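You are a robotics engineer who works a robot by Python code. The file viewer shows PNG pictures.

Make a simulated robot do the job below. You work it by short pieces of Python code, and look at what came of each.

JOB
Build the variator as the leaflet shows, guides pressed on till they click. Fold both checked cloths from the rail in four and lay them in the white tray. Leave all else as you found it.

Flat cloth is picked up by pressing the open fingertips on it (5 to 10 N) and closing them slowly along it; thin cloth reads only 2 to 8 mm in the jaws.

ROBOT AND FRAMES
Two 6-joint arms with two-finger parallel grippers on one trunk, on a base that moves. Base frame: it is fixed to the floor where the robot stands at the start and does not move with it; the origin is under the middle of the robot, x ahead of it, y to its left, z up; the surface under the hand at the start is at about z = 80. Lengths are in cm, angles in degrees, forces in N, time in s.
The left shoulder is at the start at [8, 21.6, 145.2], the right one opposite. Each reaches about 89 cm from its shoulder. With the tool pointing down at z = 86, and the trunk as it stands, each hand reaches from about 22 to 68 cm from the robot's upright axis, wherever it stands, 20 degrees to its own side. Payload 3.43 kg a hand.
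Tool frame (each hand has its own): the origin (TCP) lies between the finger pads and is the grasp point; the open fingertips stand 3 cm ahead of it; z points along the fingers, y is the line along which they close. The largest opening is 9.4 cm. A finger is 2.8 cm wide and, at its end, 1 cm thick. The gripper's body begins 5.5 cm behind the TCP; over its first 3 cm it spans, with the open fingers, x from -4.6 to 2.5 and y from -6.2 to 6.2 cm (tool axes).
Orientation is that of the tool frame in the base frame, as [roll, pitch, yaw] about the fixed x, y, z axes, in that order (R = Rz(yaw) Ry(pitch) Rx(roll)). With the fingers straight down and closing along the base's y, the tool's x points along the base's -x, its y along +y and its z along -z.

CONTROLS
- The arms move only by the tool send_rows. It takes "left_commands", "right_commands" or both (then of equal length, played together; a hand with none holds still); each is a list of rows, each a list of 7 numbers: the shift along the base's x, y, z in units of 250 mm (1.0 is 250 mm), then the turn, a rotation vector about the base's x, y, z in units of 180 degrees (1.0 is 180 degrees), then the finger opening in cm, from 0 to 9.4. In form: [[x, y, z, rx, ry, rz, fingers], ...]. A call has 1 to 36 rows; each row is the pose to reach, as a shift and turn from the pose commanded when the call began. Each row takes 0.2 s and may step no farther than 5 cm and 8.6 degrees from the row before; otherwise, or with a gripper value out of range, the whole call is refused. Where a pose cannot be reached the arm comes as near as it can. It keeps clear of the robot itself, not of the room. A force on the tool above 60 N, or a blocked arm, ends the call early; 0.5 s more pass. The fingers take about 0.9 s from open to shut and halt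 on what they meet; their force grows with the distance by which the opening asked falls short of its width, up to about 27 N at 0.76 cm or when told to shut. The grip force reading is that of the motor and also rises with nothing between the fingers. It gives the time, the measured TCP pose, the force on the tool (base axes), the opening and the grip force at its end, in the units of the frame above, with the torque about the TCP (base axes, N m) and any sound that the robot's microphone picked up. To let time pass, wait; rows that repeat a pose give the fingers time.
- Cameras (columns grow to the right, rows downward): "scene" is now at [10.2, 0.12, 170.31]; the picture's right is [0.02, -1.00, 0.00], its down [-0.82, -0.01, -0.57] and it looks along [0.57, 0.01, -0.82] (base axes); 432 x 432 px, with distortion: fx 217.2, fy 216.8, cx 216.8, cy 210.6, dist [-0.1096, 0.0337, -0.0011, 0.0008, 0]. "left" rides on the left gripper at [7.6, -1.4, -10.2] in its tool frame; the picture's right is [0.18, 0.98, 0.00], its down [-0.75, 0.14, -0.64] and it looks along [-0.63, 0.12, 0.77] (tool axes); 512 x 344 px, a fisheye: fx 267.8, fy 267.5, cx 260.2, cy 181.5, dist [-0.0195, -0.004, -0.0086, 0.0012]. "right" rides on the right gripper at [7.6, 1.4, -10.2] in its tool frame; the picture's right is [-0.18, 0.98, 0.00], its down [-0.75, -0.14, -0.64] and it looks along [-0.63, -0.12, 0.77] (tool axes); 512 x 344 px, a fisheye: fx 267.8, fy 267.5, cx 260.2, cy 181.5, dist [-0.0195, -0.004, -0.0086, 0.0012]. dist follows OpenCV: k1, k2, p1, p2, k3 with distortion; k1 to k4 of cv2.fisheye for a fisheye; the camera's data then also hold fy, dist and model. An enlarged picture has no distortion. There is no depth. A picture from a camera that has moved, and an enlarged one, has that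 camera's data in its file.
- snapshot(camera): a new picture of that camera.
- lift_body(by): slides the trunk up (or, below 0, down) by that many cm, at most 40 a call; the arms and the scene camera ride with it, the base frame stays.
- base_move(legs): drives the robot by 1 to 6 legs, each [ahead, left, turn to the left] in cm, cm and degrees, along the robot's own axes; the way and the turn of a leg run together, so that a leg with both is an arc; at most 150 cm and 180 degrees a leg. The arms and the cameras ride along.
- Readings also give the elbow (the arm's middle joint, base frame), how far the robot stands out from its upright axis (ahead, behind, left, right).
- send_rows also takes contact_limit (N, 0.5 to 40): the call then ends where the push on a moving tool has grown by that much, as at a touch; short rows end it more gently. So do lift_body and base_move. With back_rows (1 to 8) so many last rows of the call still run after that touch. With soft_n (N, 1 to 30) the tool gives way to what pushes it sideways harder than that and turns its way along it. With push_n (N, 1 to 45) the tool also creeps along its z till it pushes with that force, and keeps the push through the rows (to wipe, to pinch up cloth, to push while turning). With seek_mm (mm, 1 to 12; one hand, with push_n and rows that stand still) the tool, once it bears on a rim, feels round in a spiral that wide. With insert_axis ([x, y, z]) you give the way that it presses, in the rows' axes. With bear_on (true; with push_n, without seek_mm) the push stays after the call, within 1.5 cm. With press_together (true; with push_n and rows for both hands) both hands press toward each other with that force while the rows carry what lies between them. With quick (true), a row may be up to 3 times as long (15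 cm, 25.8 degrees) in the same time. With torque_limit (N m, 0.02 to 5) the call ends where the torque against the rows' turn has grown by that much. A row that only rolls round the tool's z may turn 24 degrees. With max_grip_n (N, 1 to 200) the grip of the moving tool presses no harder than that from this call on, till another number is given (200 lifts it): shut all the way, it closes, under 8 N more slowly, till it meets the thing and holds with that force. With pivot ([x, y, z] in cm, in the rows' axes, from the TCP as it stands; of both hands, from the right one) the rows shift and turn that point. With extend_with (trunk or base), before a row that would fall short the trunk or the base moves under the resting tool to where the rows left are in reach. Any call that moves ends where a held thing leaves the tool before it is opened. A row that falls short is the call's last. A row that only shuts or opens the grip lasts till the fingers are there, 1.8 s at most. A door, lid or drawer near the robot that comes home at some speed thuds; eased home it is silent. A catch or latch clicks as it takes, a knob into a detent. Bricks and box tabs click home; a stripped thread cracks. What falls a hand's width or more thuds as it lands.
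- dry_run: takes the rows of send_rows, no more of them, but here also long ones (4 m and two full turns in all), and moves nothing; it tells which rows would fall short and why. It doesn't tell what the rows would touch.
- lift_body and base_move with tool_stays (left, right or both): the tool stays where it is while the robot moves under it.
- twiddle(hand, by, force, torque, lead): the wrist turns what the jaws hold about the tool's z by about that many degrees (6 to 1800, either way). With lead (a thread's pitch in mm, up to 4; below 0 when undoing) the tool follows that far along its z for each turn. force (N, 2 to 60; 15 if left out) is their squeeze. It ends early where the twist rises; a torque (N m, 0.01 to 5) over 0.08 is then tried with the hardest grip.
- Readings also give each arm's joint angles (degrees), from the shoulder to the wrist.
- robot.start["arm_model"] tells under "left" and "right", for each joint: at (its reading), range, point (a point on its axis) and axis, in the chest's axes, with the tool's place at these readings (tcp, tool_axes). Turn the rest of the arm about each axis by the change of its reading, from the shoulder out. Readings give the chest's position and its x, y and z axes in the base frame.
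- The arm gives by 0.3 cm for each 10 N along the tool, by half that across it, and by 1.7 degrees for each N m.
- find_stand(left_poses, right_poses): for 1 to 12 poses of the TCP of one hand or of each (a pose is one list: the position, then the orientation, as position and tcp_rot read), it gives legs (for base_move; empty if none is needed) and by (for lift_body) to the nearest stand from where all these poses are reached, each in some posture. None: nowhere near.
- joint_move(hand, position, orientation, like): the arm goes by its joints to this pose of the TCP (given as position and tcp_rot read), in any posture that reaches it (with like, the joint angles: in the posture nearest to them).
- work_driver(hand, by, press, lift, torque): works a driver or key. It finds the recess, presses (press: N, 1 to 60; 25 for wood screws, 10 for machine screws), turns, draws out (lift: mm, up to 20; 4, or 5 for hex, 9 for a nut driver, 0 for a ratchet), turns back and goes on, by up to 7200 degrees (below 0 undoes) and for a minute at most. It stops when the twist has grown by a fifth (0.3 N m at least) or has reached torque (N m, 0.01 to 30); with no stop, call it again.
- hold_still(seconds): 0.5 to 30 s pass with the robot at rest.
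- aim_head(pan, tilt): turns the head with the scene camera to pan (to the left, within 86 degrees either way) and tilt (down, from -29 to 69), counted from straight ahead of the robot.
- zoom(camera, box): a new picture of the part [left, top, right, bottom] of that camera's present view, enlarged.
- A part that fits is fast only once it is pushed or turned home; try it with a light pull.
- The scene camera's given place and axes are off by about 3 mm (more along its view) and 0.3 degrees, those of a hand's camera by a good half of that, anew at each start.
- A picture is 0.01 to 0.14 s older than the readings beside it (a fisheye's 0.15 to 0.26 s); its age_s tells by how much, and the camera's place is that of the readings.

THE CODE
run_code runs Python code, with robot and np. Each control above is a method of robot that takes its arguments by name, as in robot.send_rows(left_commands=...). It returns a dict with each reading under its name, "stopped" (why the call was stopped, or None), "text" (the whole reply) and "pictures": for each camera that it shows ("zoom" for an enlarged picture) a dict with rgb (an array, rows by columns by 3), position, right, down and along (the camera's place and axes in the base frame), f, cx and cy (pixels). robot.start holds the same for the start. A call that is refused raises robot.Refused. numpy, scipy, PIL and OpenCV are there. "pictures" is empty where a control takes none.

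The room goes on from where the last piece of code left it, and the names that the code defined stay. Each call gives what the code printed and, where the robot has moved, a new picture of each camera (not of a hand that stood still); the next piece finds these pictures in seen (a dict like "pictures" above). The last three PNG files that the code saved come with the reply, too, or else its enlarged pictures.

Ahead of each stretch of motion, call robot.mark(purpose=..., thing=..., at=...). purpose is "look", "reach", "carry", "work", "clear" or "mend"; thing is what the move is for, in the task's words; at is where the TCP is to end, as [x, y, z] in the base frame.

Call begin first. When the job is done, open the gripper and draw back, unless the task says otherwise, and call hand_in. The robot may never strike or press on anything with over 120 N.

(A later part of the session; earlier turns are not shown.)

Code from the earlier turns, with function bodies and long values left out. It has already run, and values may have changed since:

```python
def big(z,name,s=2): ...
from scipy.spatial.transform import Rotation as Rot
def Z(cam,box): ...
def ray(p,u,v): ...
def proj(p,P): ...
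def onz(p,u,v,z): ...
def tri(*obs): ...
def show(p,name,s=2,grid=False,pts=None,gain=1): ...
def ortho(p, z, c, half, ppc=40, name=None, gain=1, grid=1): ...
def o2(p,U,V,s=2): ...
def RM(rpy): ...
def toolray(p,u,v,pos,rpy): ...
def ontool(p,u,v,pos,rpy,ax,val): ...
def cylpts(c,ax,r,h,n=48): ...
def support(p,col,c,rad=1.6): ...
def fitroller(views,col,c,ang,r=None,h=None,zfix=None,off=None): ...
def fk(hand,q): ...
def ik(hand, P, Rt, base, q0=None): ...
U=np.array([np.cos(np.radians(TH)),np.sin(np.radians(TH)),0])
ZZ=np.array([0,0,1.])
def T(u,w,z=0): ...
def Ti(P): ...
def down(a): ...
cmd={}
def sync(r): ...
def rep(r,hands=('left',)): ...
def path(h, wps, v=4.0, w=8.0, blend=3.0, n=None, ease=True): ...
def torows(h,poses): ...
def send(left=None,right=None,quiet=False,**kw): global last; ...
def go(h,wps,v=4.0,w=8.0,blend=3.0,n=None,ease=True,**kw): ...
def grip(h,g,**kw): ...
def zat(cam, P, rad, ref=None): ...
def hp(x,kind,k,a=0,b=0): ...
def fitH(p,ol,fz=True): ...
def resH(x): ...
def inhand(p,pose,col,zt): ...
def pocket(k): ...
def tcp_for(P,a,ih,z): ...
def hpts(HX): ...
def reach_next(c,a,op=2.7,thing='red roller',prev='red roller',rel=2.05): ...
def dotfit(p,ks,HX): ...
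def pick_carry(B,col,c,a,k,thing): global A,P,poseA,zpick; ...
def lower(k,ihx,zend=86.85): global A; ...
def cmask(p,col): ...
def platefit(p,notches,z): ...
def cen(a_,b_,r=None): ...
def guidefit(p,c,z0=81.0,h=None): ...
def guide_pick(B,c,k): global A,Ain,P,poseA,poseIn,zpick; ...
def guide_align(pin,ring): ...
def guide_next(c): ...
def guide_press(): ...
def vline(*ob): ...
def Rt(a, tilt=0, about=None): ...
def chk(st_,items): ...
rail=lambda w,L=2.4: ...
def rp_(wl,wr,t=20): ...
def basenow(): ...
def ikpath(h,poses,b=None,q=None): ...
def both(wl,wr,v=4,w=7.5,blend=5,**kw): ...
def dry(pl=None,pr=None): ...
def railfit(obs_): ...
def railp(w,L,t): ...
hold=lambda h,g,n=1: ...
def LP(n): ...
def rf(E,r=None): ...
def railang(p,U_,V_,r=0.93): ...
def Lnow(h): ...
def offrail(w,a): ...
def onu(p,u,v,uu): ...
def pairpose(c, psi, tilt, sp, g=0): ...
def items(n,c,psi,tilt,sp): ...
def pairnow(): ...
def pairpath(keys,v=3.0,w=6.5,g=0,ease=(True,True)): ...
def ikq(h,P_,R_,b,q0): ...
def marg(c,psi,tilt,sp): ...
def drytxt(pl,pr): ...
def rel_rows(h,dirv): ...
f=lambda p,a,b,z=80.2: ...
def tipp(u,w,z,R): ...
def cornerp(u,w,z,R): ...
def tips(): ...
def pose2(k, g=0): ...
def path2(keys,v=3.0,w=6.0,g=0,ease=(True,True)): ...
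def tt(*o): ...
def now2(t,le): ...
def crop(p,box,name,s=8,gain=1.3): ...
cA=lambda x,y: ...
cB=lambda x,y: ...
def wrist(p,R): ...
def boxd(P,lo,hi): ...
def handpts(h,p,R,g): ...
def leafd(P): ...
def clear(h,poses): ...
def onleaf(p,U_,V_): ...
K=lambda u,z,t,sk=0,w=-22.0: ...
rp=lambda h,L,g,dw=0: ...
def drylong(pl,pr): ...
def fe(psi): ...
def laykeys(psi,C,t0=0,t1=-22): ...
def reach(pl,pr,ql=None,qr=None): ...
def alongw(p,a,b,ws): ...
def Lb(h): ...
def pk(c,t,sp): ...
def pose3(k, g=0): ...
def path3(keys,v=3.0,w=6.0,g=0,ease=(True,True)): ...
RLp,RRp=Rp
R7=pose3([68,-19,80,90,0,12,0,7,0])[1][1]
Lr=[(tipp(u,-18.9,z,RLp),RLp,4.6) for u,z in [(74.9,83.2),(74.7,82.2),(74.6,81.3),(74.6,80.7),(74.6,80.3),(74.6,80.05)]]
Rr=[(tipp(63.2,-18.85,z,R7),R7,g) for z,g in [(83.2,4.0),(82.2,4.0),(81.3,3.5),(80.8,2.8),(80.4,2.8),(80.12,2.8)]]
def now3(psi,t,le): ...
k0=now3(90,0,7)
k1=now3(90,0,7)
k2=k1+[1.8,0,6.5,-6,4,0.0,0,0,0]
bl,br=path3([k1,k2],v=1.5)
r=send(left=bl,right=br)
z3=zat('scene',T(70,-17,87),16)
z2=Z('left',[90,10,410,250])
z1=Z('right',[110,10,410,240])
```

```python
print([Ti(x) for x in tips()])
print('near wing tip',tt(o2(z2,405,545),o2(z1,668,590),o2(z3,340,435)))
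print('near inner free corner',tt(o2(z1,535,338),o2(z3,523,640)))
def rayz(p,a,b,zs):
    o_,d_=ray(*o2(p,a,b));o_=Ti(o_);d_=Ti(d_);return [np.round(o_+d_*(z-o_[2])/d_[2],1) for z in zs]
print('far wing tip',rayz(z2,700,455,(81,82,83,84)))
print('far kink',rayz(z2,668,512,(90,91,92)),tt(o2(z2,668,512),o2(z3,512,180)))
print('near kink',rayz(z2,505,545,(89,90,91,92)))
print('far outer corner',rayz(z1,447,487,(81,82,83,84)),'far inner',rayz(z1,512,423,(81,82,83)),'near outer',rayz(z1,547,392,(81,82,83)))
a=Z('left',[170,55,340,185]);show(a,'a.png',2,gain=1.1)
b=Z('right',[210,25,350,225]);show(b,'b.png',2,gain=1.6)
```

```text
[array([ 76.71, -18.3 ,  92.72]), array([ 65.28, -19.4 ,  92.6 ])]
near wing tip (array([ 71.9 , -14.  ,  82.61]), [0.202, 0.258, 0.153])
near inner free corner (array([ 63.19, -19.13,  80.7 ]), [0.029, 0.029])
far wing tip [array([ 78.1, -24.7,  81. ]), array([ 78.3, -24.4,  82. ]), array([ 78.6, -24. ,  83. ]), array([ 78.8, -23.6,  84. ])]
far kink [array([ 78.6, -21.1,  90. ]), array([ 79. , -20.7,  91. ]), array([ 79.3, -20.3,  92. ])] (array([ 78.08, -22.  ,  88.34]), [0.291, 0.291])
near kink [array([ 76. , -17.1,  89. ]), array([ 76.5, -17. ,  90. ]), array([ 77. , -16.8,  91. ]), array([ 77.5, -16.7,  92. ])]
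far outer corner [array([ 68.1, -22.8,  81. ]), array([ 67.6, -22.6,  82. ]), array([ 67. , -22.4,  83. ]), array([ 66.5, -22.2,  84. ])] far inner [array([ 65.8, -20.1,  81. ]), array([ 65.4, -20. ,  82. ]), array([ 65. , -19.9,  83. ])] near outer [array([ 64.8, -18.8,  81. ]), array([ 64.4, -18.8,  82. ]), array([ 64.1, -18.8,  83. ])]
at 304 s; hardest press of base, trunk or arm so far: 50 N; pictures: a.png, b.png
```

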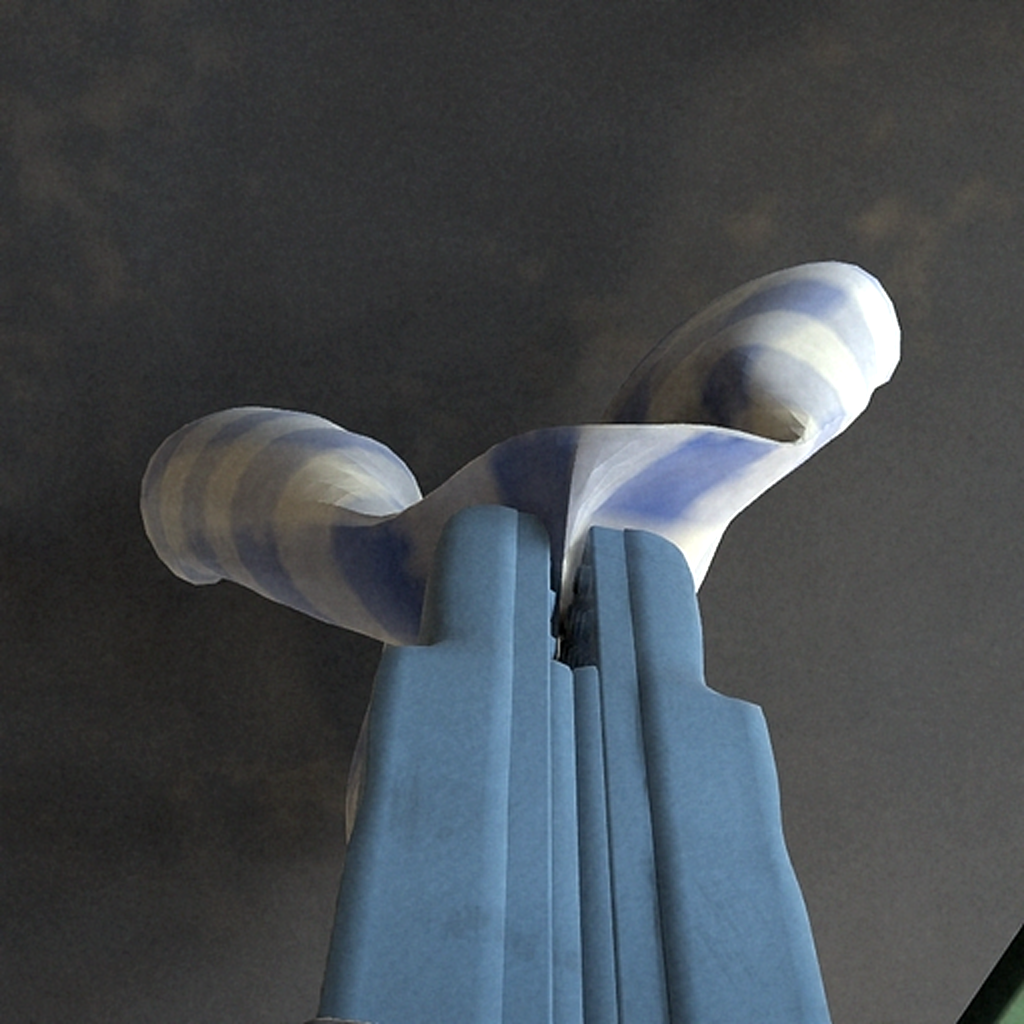

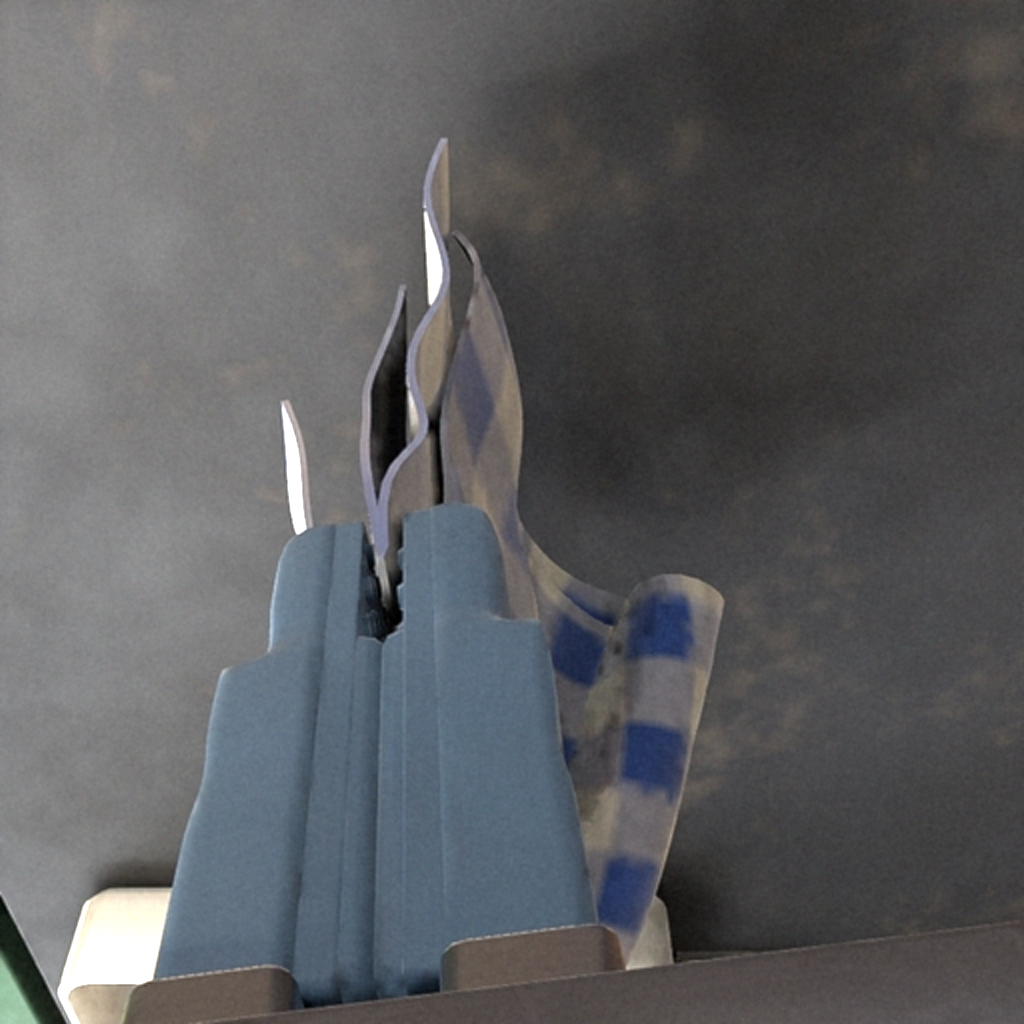

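```python
k2=now3(84,4,7);k3=k2+[-1.0,0,-2.9,2,-4,0,0,0,0]
robot.mark(purpose='mend',thing='blue checked cloth',at=[float(x) for x in pose3(k3)[0][0]])
bl,br=path3([k2,k2+[-0.2,0,-2.3,1,-3,0,0,0,0],k3],v=0.9);print(len(bl),drytxt(bl,br))
r=send(left=bl,right=br)
a=Z('left',[140,40,370,210]);show(a,'a.png',2,gain=1.1)
b=Z('right',[170,25,390,235]);show(b,'b.png',2,gain=1.5)
z3=zat('scene',T(70,-17,85),13);show(z3,'c.png',2,gain=1.5)
```

```text
6 every row is in reach
t 305.6 stopped: None
 left pos [66.1, -41.34, 92.78] rot [-180.0, 0.3, -14.4] F [0.3, 1.7, 1.1] M [-0.2, -0.03, -0.16] w 0.24 gf 8.7 q [-33.7, 14.0, 0.0, 86.8, 0.2, -101.0, -128.5]
 right pos [54.62, -38.28, 92.62] rot [-179.7, 7.0, 166.2] F [0.7, 0.4, -0.2] M [0.1, -0.1, -0.08] w 0.32 gf 5.9 q [-32.0, -13.1, 0.0, 116.8, -2.0, -96.9, 13.4]
 left joints allow a turn about the tool's z of: [40.0, -300.0]
 right joints allow a turn about the tool's z of: [150.0, -180.0]
 hardest press of base, trunk or arm so far: 50 N
 stops so far: 1
at 306 s; hardest press of base, trunk or arm so far: 50 N; pictures: scene, right, left, a.png, b.png, c.png
```

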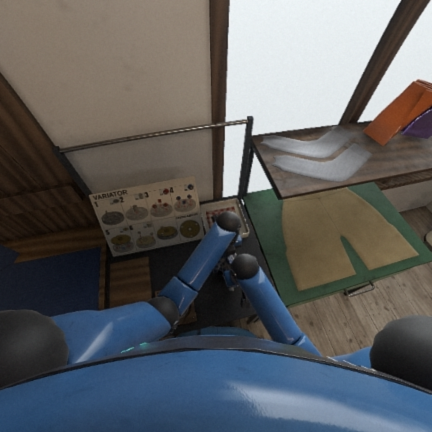

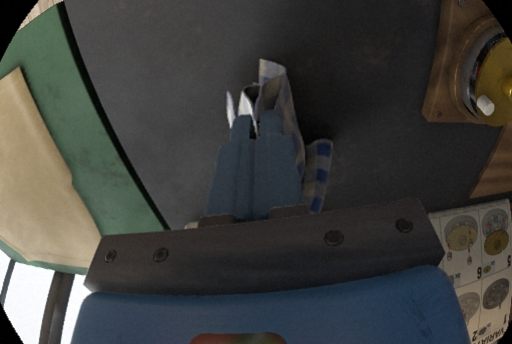

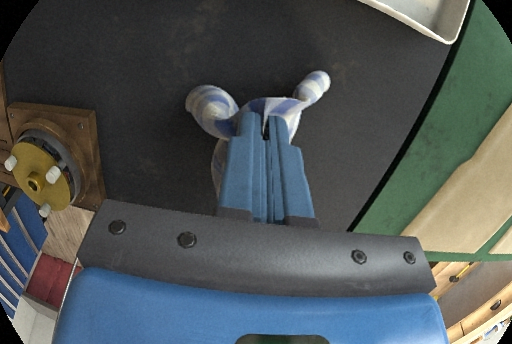

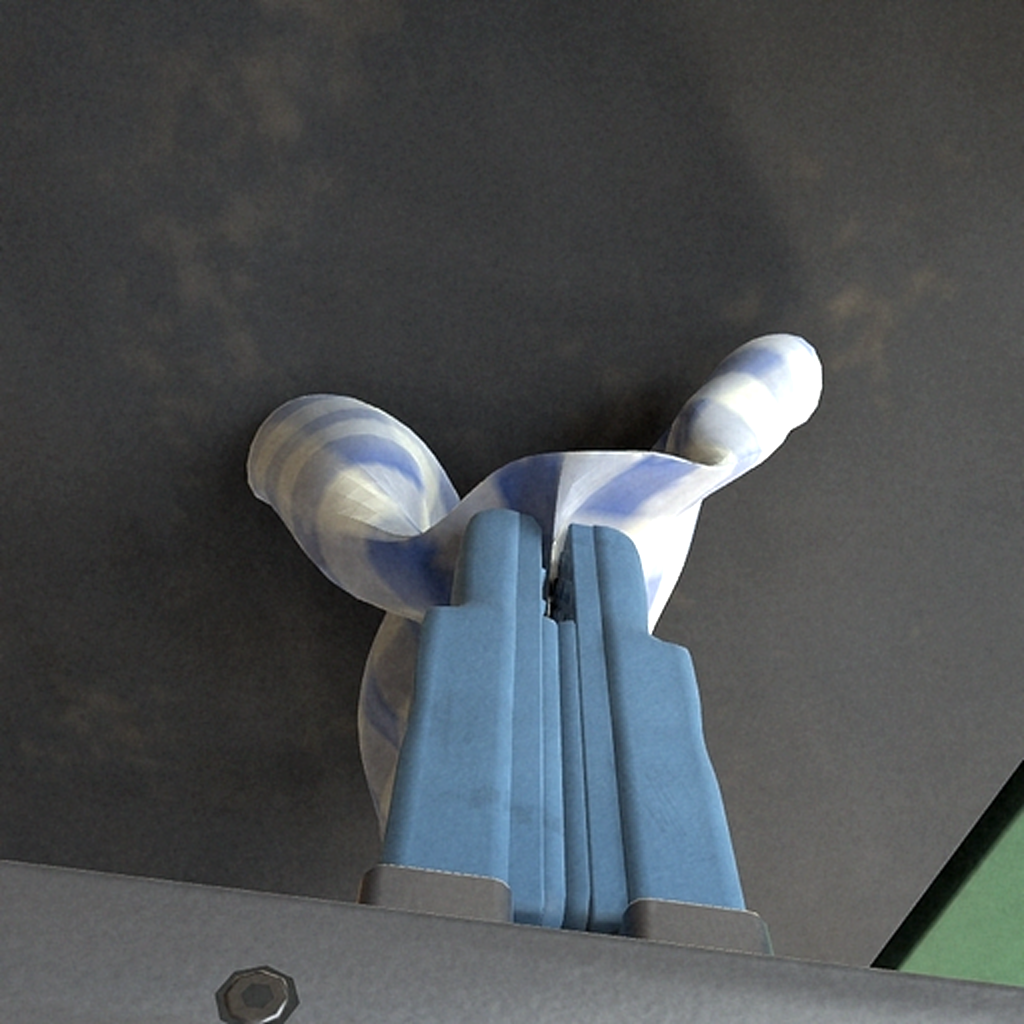

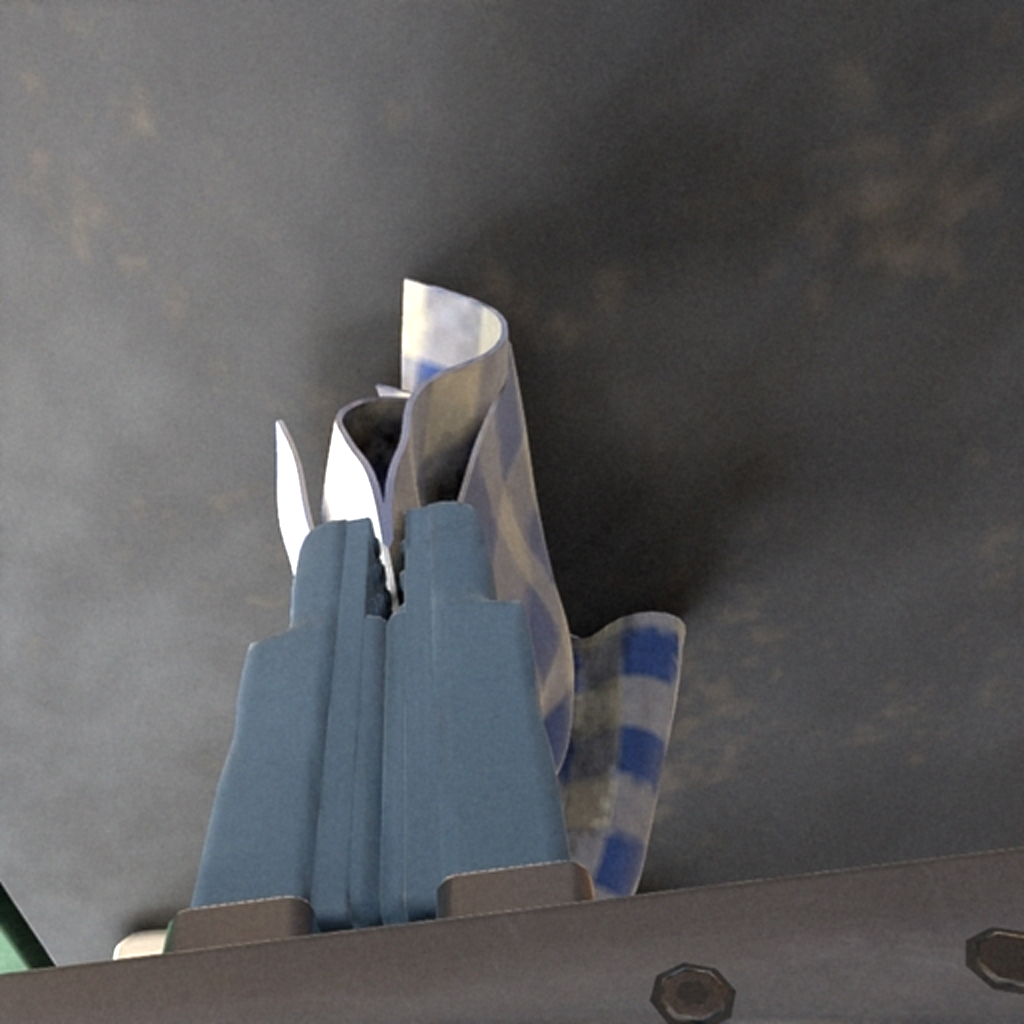

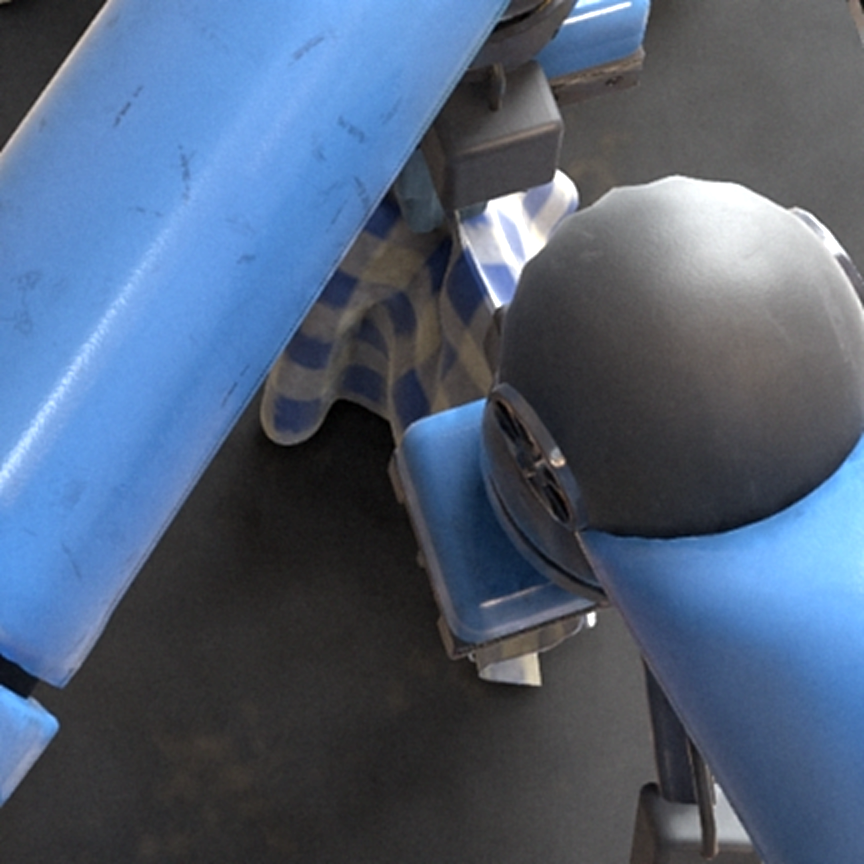

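```python
print([Ti(x) for x in tips()])
print('near tip',tt(o2(b,662,614),o2(z3,290,440)),tt(o2(a,262,470),o2(b,672,618),o2(z3,280,435)))
print('far tip',tt(o2(a,812,365),o2(z3,572,185)),rayz(a,800,345,(80.3,81,82)))
```

```text
[array([ 75.73, -18.5 ,  89.82]), array([ 64.26, -19.19,  89.7 ])]
near tip (array([ 71.8 , -13.08,  81.  ]), [0.042, 0.042]) (array([ 72.27, -12.72,  80.55]), [0.118, 0.073, 0.151])
far tip (array([ 77.97, -23.97,  81.14]), [0.029, 0.029]) [array([ 78.1, -23.8,  80.3]), array([ 78.3, -23.6,  81. ]), array([ 78.5, -23.3,  82. ])]
at 306 s; hardest press of base, trunk or arm so far: 50 N; pictures: none, as the robot has not moved
```

```python
pL,RL=cmd['left']['p'],cmd['left']['R']
r=send(left=[(pL-ZZ*.15,RL,2.5),(pL-ZZ*.2,RL,5.5),(pL-ZZ*.2,RL,8.5)])
a=Z('left',[110,30,410,240]);show(a,'a.png',2,gain=1.1)
b=Z('right',[170,25,390,235]);show(b,'b.png',2,gain=1.5)
z3=zat('scene',T(71,-17,85),13);show(z3,'c.png',2,gain=1.5)
```

```text
t 307.2 stopped: None
 left pos [66.16, -41.4, 92.59] rot [179.9, 0.3, -14.4] F [-0.5, 0.8, 0.1] M [-0.05, -0.12, -0.12] w 8.54 gf 0.0 q [-33.6, 14.1, 0.0, 86.4, 0.3, -100.6, -128.6]
 left joints allow a turn about the tool's z of: [40.0, -300.0]
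 hardest press of base, trunk or arm so far: 50 N
 stops so far: 1
at 308 s; hardest press of base, trunk or arm so far: 50 N; pictures: scene, left, a.png, b.png, c.png
```

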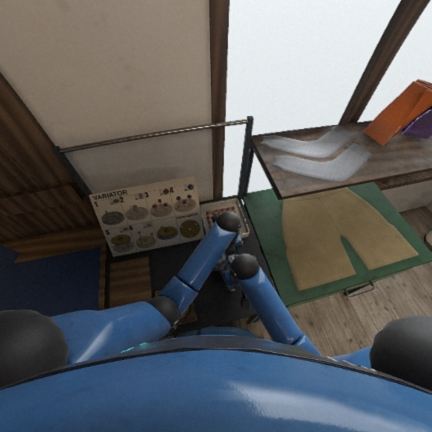

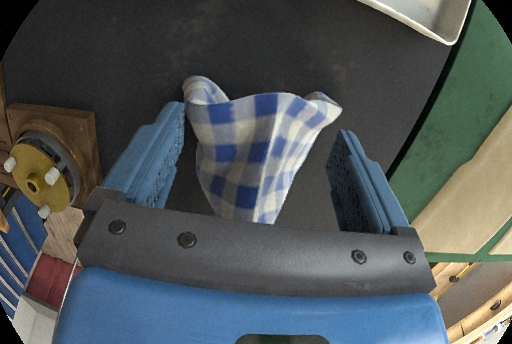

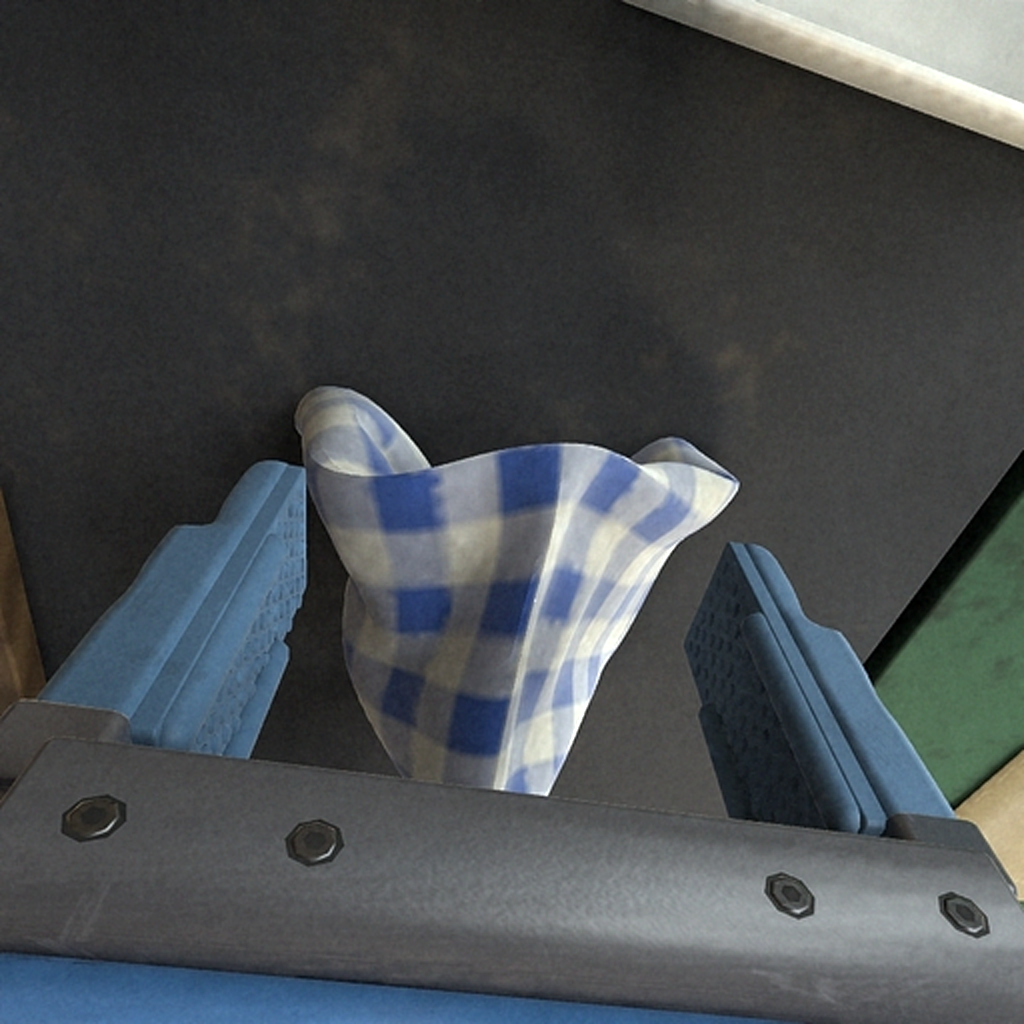

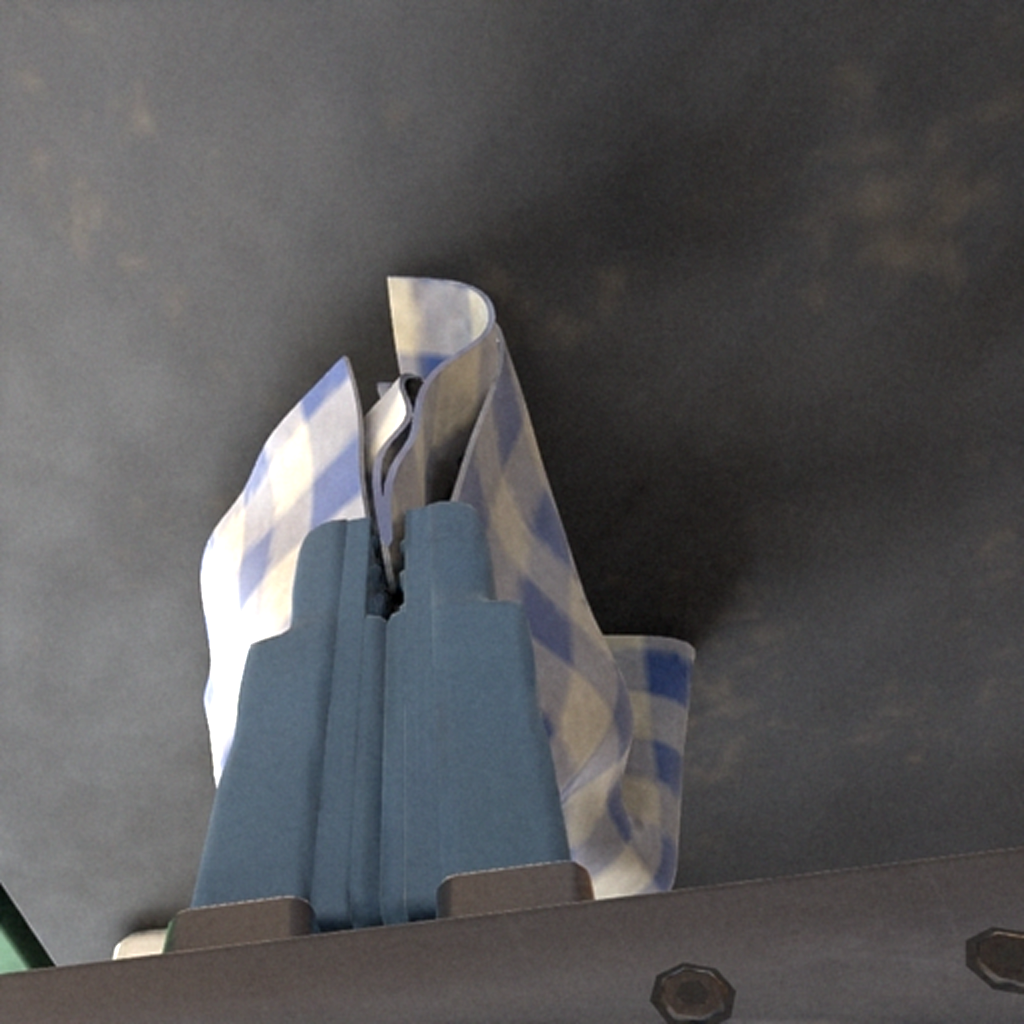

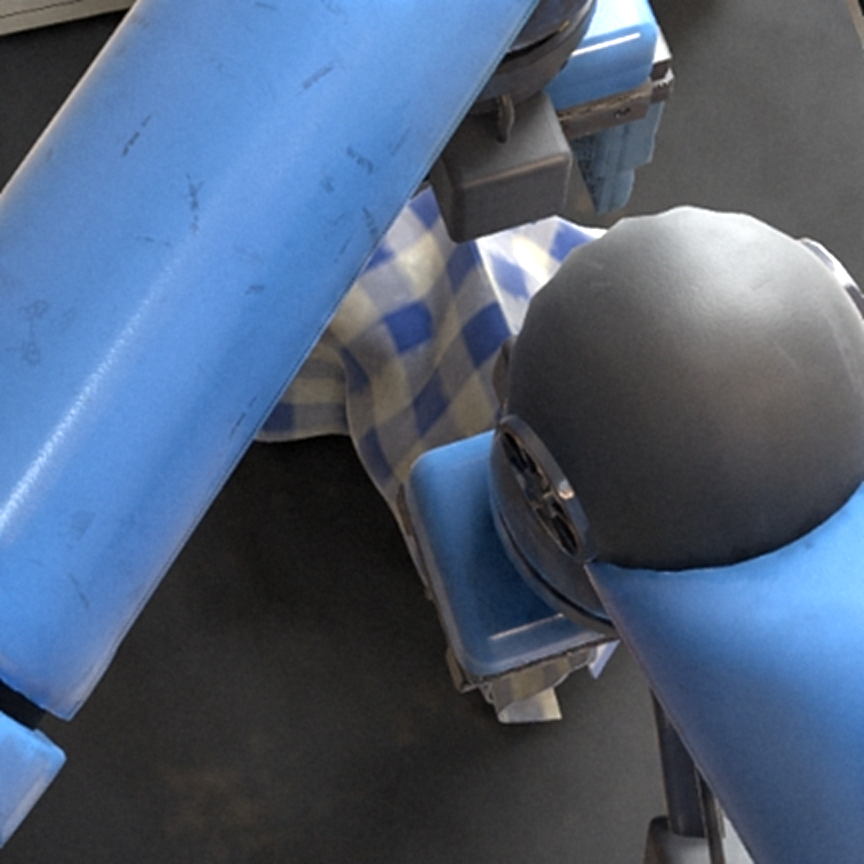

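```python
for nm,p_,q_ in [('r7 mid',(511,602),(486,335)),('r7 left',(421,609),(408,325)),('r9 left',(407,500),(418,215)),('r9 right',(613,482),(570,238)),('r7 right',(564,597),(517,283)),('r5 mid',(478,725),(430,403))]:
    print(nm,tt(o2(a,*p_),o2(z3,*q_)))
for q_ in [(560,443),(738,485),(640,463),(430,466),(310,450),(325,388),(675,438)]: print(q_,rayz(a,*q_,(81,83,85,87)))
```

```text
r7 mid (array([ 72.84, -19.18,  86.46]), [0.058, 0.058])
r7 left (array([ 73.08, -16.77,  88.05]), [0.039, 0.039])
r9 left (array([ 76.17, -16.88,  88.88]), [0.87, 0.87])
r9 right (array([ 76.01, -22.12,  84.18]), [0.704, 0.704])
r7 right (array([ 73.9 , -20.37,  87.33]), [0.047, 0.047])
r5 mid (array([ 70.42, -17.81,  89.  ]), [1.126, 1.126])
(560, 443) [array([ 75.6, -20.1,  81. ]), array([ 76.3, -19.8,  83. ]), array([ 77. , -19.5,  85. ]), array([ 77.7, -19.2,  87. ])]
(738, 485) [array([ 75.7, -26.3,  81. ]), array([ 76.4, -25.4,  83. ]), array([ 77.1, -24.5,  85. ]), array([ 77.8, -23.6,  87. ])]
(640, 463) [array([ 75.6, -22.9,  81. ]), array([ 76.3, -22.3,  83. ]), array([ 77. , -21.7,  85. ]), array([ 77.7, -21.1,  87. ])]
(430, 466) [array([ 73.8, -16.3,  81. ]), array([ 74.6, -16.3,  83. ]), array([ 75.5, -16.3,  85. ]), array([ 76.4, -16.4,  87. ])]
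(310, 450) [array([ 73.3, -12.4,  81. ]), array([ 74.2, -12.8,  83. ]), array([ 75.2, -13.2,  85. ]), array([ 76.1, -13.6,  87. ])]
(325, 388) [array([ 75.4, -12.8,  81. ]), array([ 76.1, -13.1,  83. ]), array([ 76.8, -13.5,  85. ]), array([ 77.6, -13.8,  87. ])]
(675, 438) [array([ 76.6, -23.6,  81. ]), array([ 77.2, -23. ,  83. ]), array([ 77.9, -22.3,  85. ]), array([ 78.5, -21.7,  87. ])]
at 308 s; hardest press of base, trunk or arm so far: 50 N; pictures: none, as the robot has not moved
```

```python
for q_ in [(322,510),(350,585),(343,640),(365,715),(700,525),(660,570),(630,620),(600,675)]: print(q_,rayz(a,*q_,(82,84,86)))
Rl2=lambda le:Rot.from_rotvec(np.cross(-ZZ,-U)*np.radians(le)).as_matrix()@cmd['left']['R']
for u0 in (74.2,):
    Rn=Rl2(8);pn=tipp(u0,-18.9,84.3,Rn)
    pts=[pn+Rn@np.array([x,y,z]) for x in (-1.4,1.4) for y in (-4.7,4.7) for z in (3,1,-1)]
    show(a,'a.png',2,gain=1.1,pts=pts);show(z3,'c.png',2,gain=1.5,pts=pts)
    print(drytxt([(pn,Rn,9.4)],hold('right',0)))
```

```text
(322, 510) [array([ 71.9, -13.1,  82. ]), array([ 73. , -13.5,  84. ]), array([ 74.1, -13.8,  86. ])]
(350, 585) [array([ 69.2, -14.3,  82. ]), array([ 70.6, -14.5,  84. ]), array([ 71.9, -14.8,  86. ])]
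(343, 640) [array([ 66.8, -14.3,  82. ]), array([ 68.4, -14.5,  84. ]), array([ 69.9, -14.8,  86. ])]
(365, 715) [array([ 63.1, -15.6,  82. ]), array([ 65.1, -15.7,  84. ]), array([ 67. , -15.8,  86. ])]
(700, 525) [array([ 74.5, -25.2,  82. ]), array([ 75.3, -24.4,  84. ]), array([ 76.2, -23.6,  86. ])]
(660, 570) [array([ 72.5, -24.6,  82. ]), array([ 73.6, -23.9,  84. ]), array([ 74.6, -23.1,  86. ])]
(630, 620) [array([ 70.3, -24.4,  82. ]), array([ 71.6, -23.6,  84. ]), array([ 72.8, -22.9,  86. ])]
(600, 675) [array([ 67.6, -24.2,  82. ]), array([ 69.1, -23.4,  84. ]), array([ 70.6, -22.7,  86. ])]
every row is in reach
at 308 s; hardest press of base, trunk or arm so far: 50 N; pictures: scene, a.png, c.png
```

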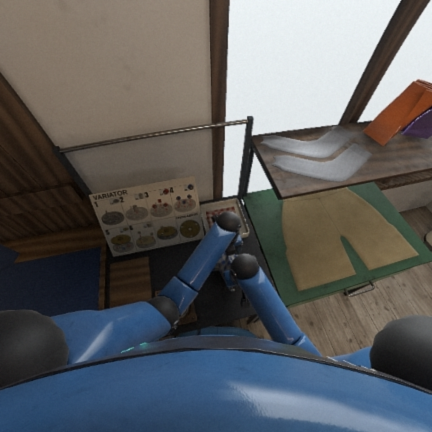

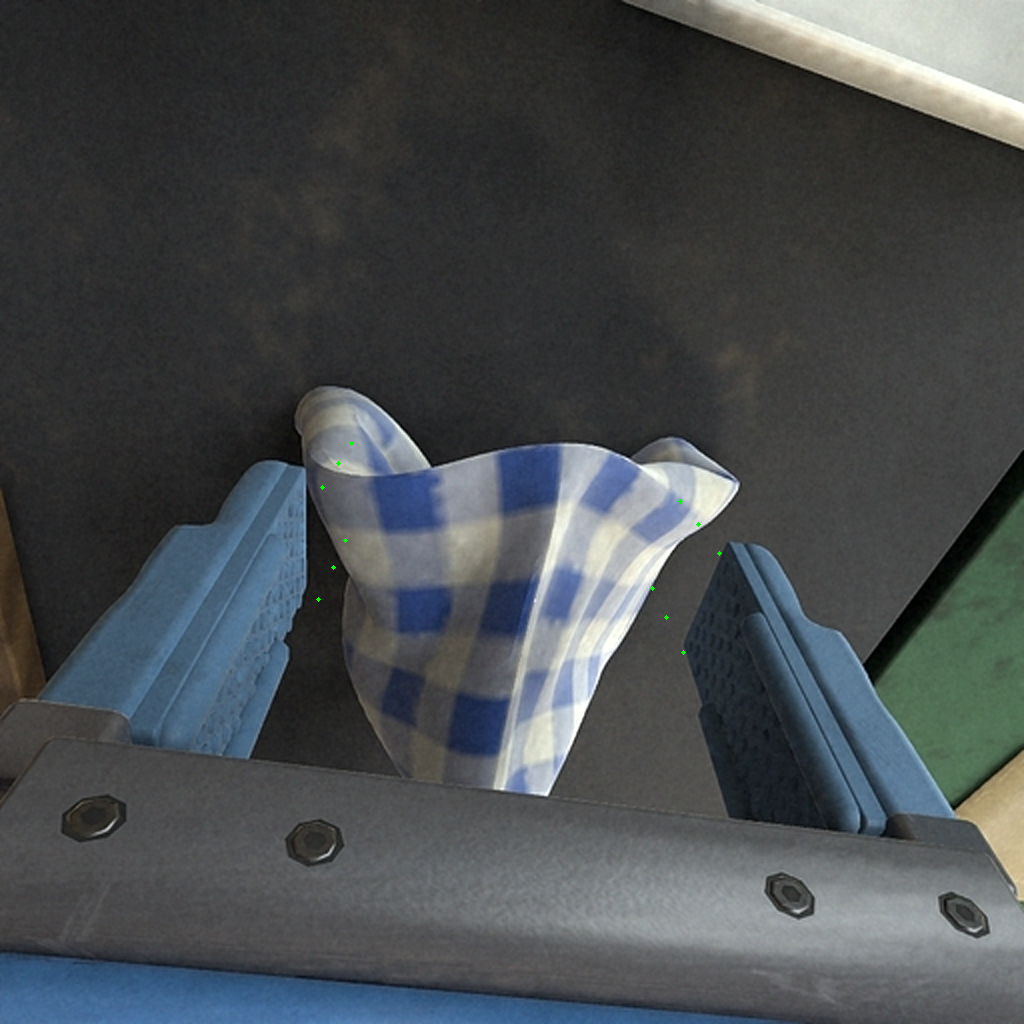

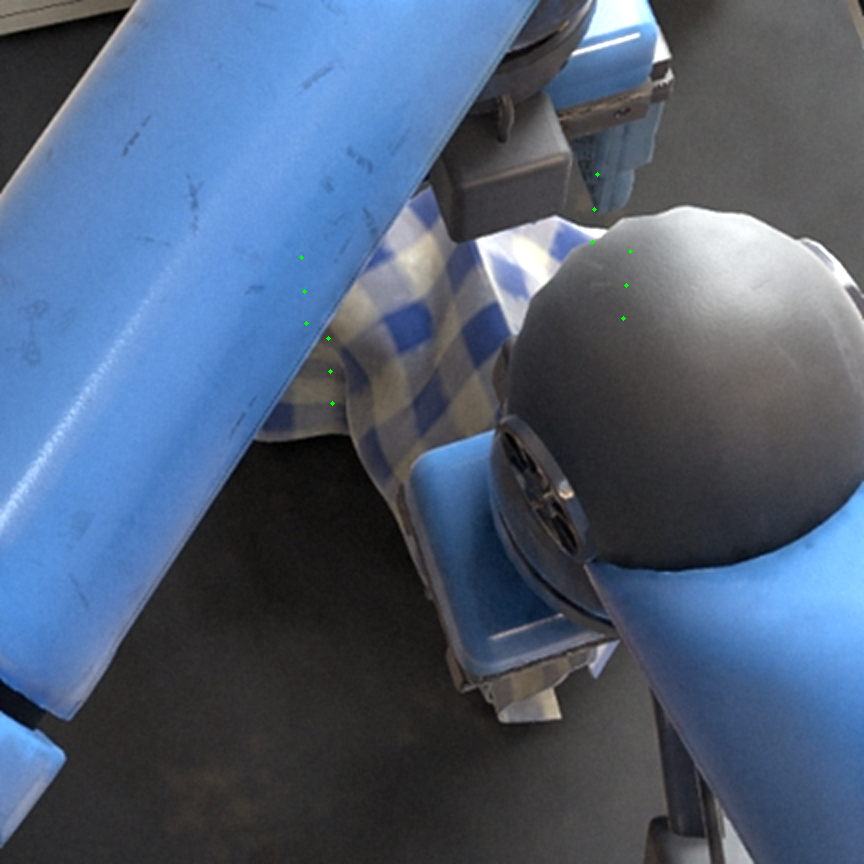

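```python
R0=cmd['left']['R'].copy()
RLn=lambda le:Rot.from_rotvec(np.cross(-ZZ,-U)*np.radians(le)).as_matrix()@R0
Lr=[(tipp(u,-19.0,z,RLn(le)),RLn(le),9.4) for u,z,le in [(75.2,89.8,4),(74.3,89.7,10),(73.5,89,15),(73.0,87.6,16),(72.6,86,16),(72.3,84.7,16),(72.2,84.2,16)]]
print(drytxt(Lr,hold('right',0,len(Lr))))
Pl,rl_=handpts('left',*Lr[-1]);Pr,rr2=handpts('right',cmd['right']['p'],cmd['right']['R'],0)
print((np.linalg.norm(Pl[:,None]-Pr[None],axis=2)-rl_[:,None]-rr2[None]).min());clear('left',Lr)
```

```text
every row is in reach
3.1739652405566776
left {'bench': (3.7, 6, 44)}
at 308 s; hardest press of base, trunk or arm so far: 50 N; pictures: scene
```

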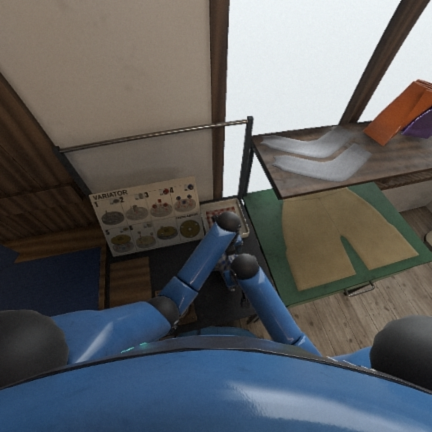

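```python
robot.mark(purpose='mend',thing='blue checked cloth',at=[float(x) for x in Lr[-1][0]])
r=send(left=Lr)
a=robot.snapshot(camera='left')['pictures']['left'];show(a,'a.png',2,gain=1.1)
z3=zat('scene',T(71,-17,85),13);show(z3,'c.png',2,gain=1.5)
```

```text
t 309.5 stopped: None
 left pos [63.4, -40.96, 87.04] rot [-178.9, 16.0, -14.2] F [-0.3, 0.2, 0.1] M [-0.01, -0.15, -0.04] w 9.4 gf 0.0 q [-31.5, 18.6, 0.0, 68.6, 11.5, -98.4, -130.2]
 left joints allow a turn about the tool's z of: [40.0, -300.0]
 hardest press of base, trunk or arm so far: 50 N
 stops so far: 1
at 309 s; hardest press of base, trunk or arm so far: 50 N; pictures: scene, left, a.png, c.png
```

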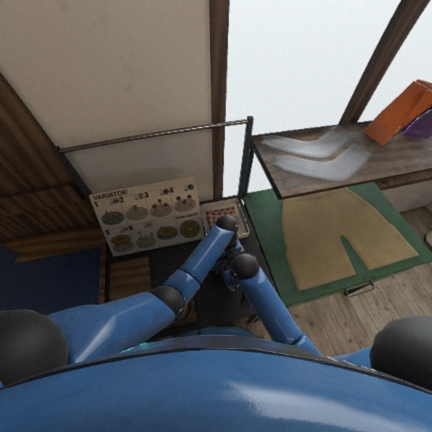

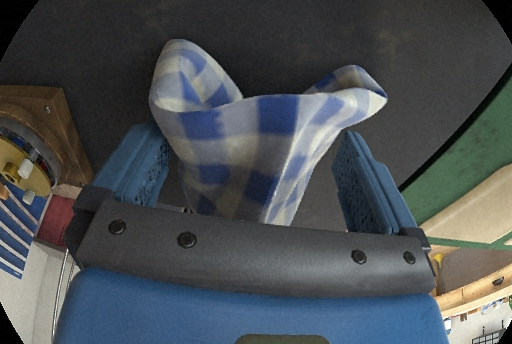

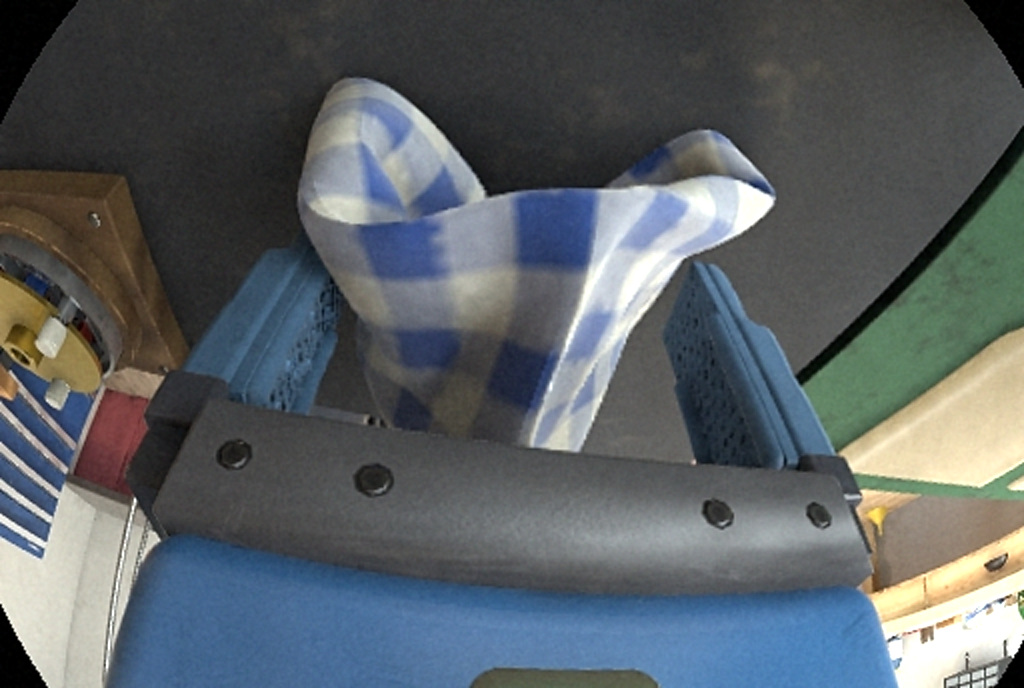

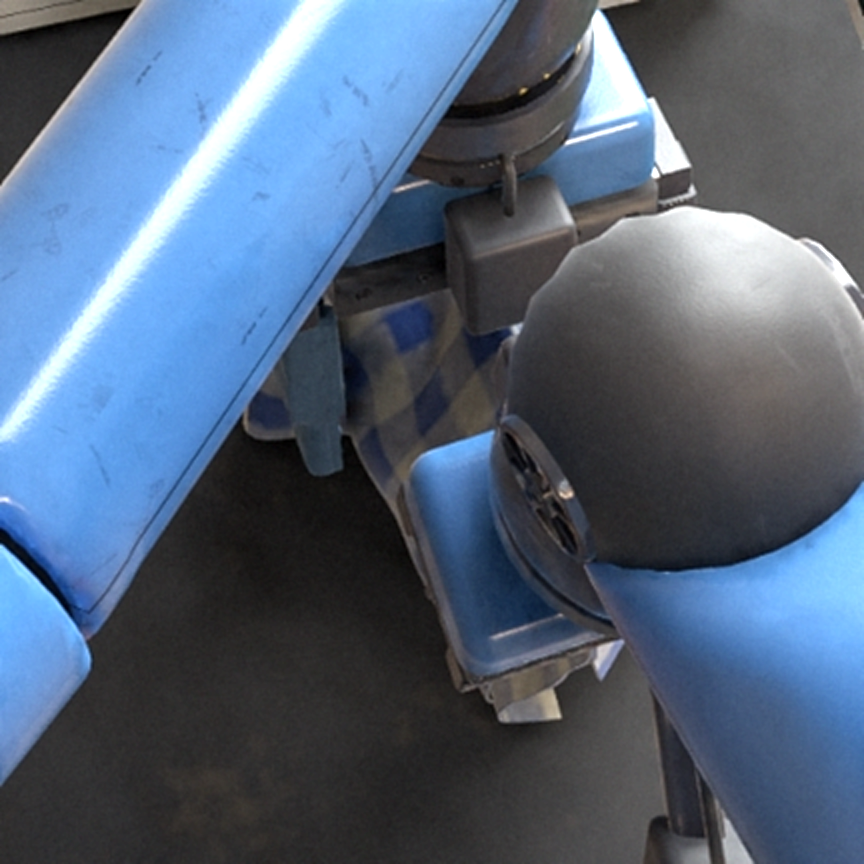

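```python
Lr=[(tipp(u,-19.0,z,RLn(le)),RLn(le),g) for u,z,le,g in [(72.4,84.2,16,8.4),(72.9,84.2,15,7.4),(73.5,84.3,14,6.4),(74.0,84.5,13,5.4),(74.3,84.7,12,4.4)]]
r=send(left=Lr)
a=robot.snapshot(camera='left')['pictures']['left'];show(a,'a.png',2,gain=1.1)
b=Z('right',[170,25,390,235]);show(b,'b.png',2,gain=1.5)
z3=zat('scene',T(71,-17,85),13);show(z3,'c.png',2,gain=1.5)
```

```text
t 311.0 stopped: None
 left pos [65.23, -41.61, 87.63] rot [-179.3, 12.2, -14.3] F [-1.5, 1.9, -0.2] M [-0.22, -0.32, -0.12] w 4.4 gf 0.8 q [-31.0, 19.1, 0.0, 69.5, 8.7, -97.1, -130.9]
 left joints allow a turn about the tool's z of: [40.0, -300.0]
 hardest press of base, trunk or arm so far: 50 N
 stops so far: 1
at 311 s; hardest press of base, trunk or arm so far: 50 N; pictures: scene, left, a.png, b.png, c.png
```

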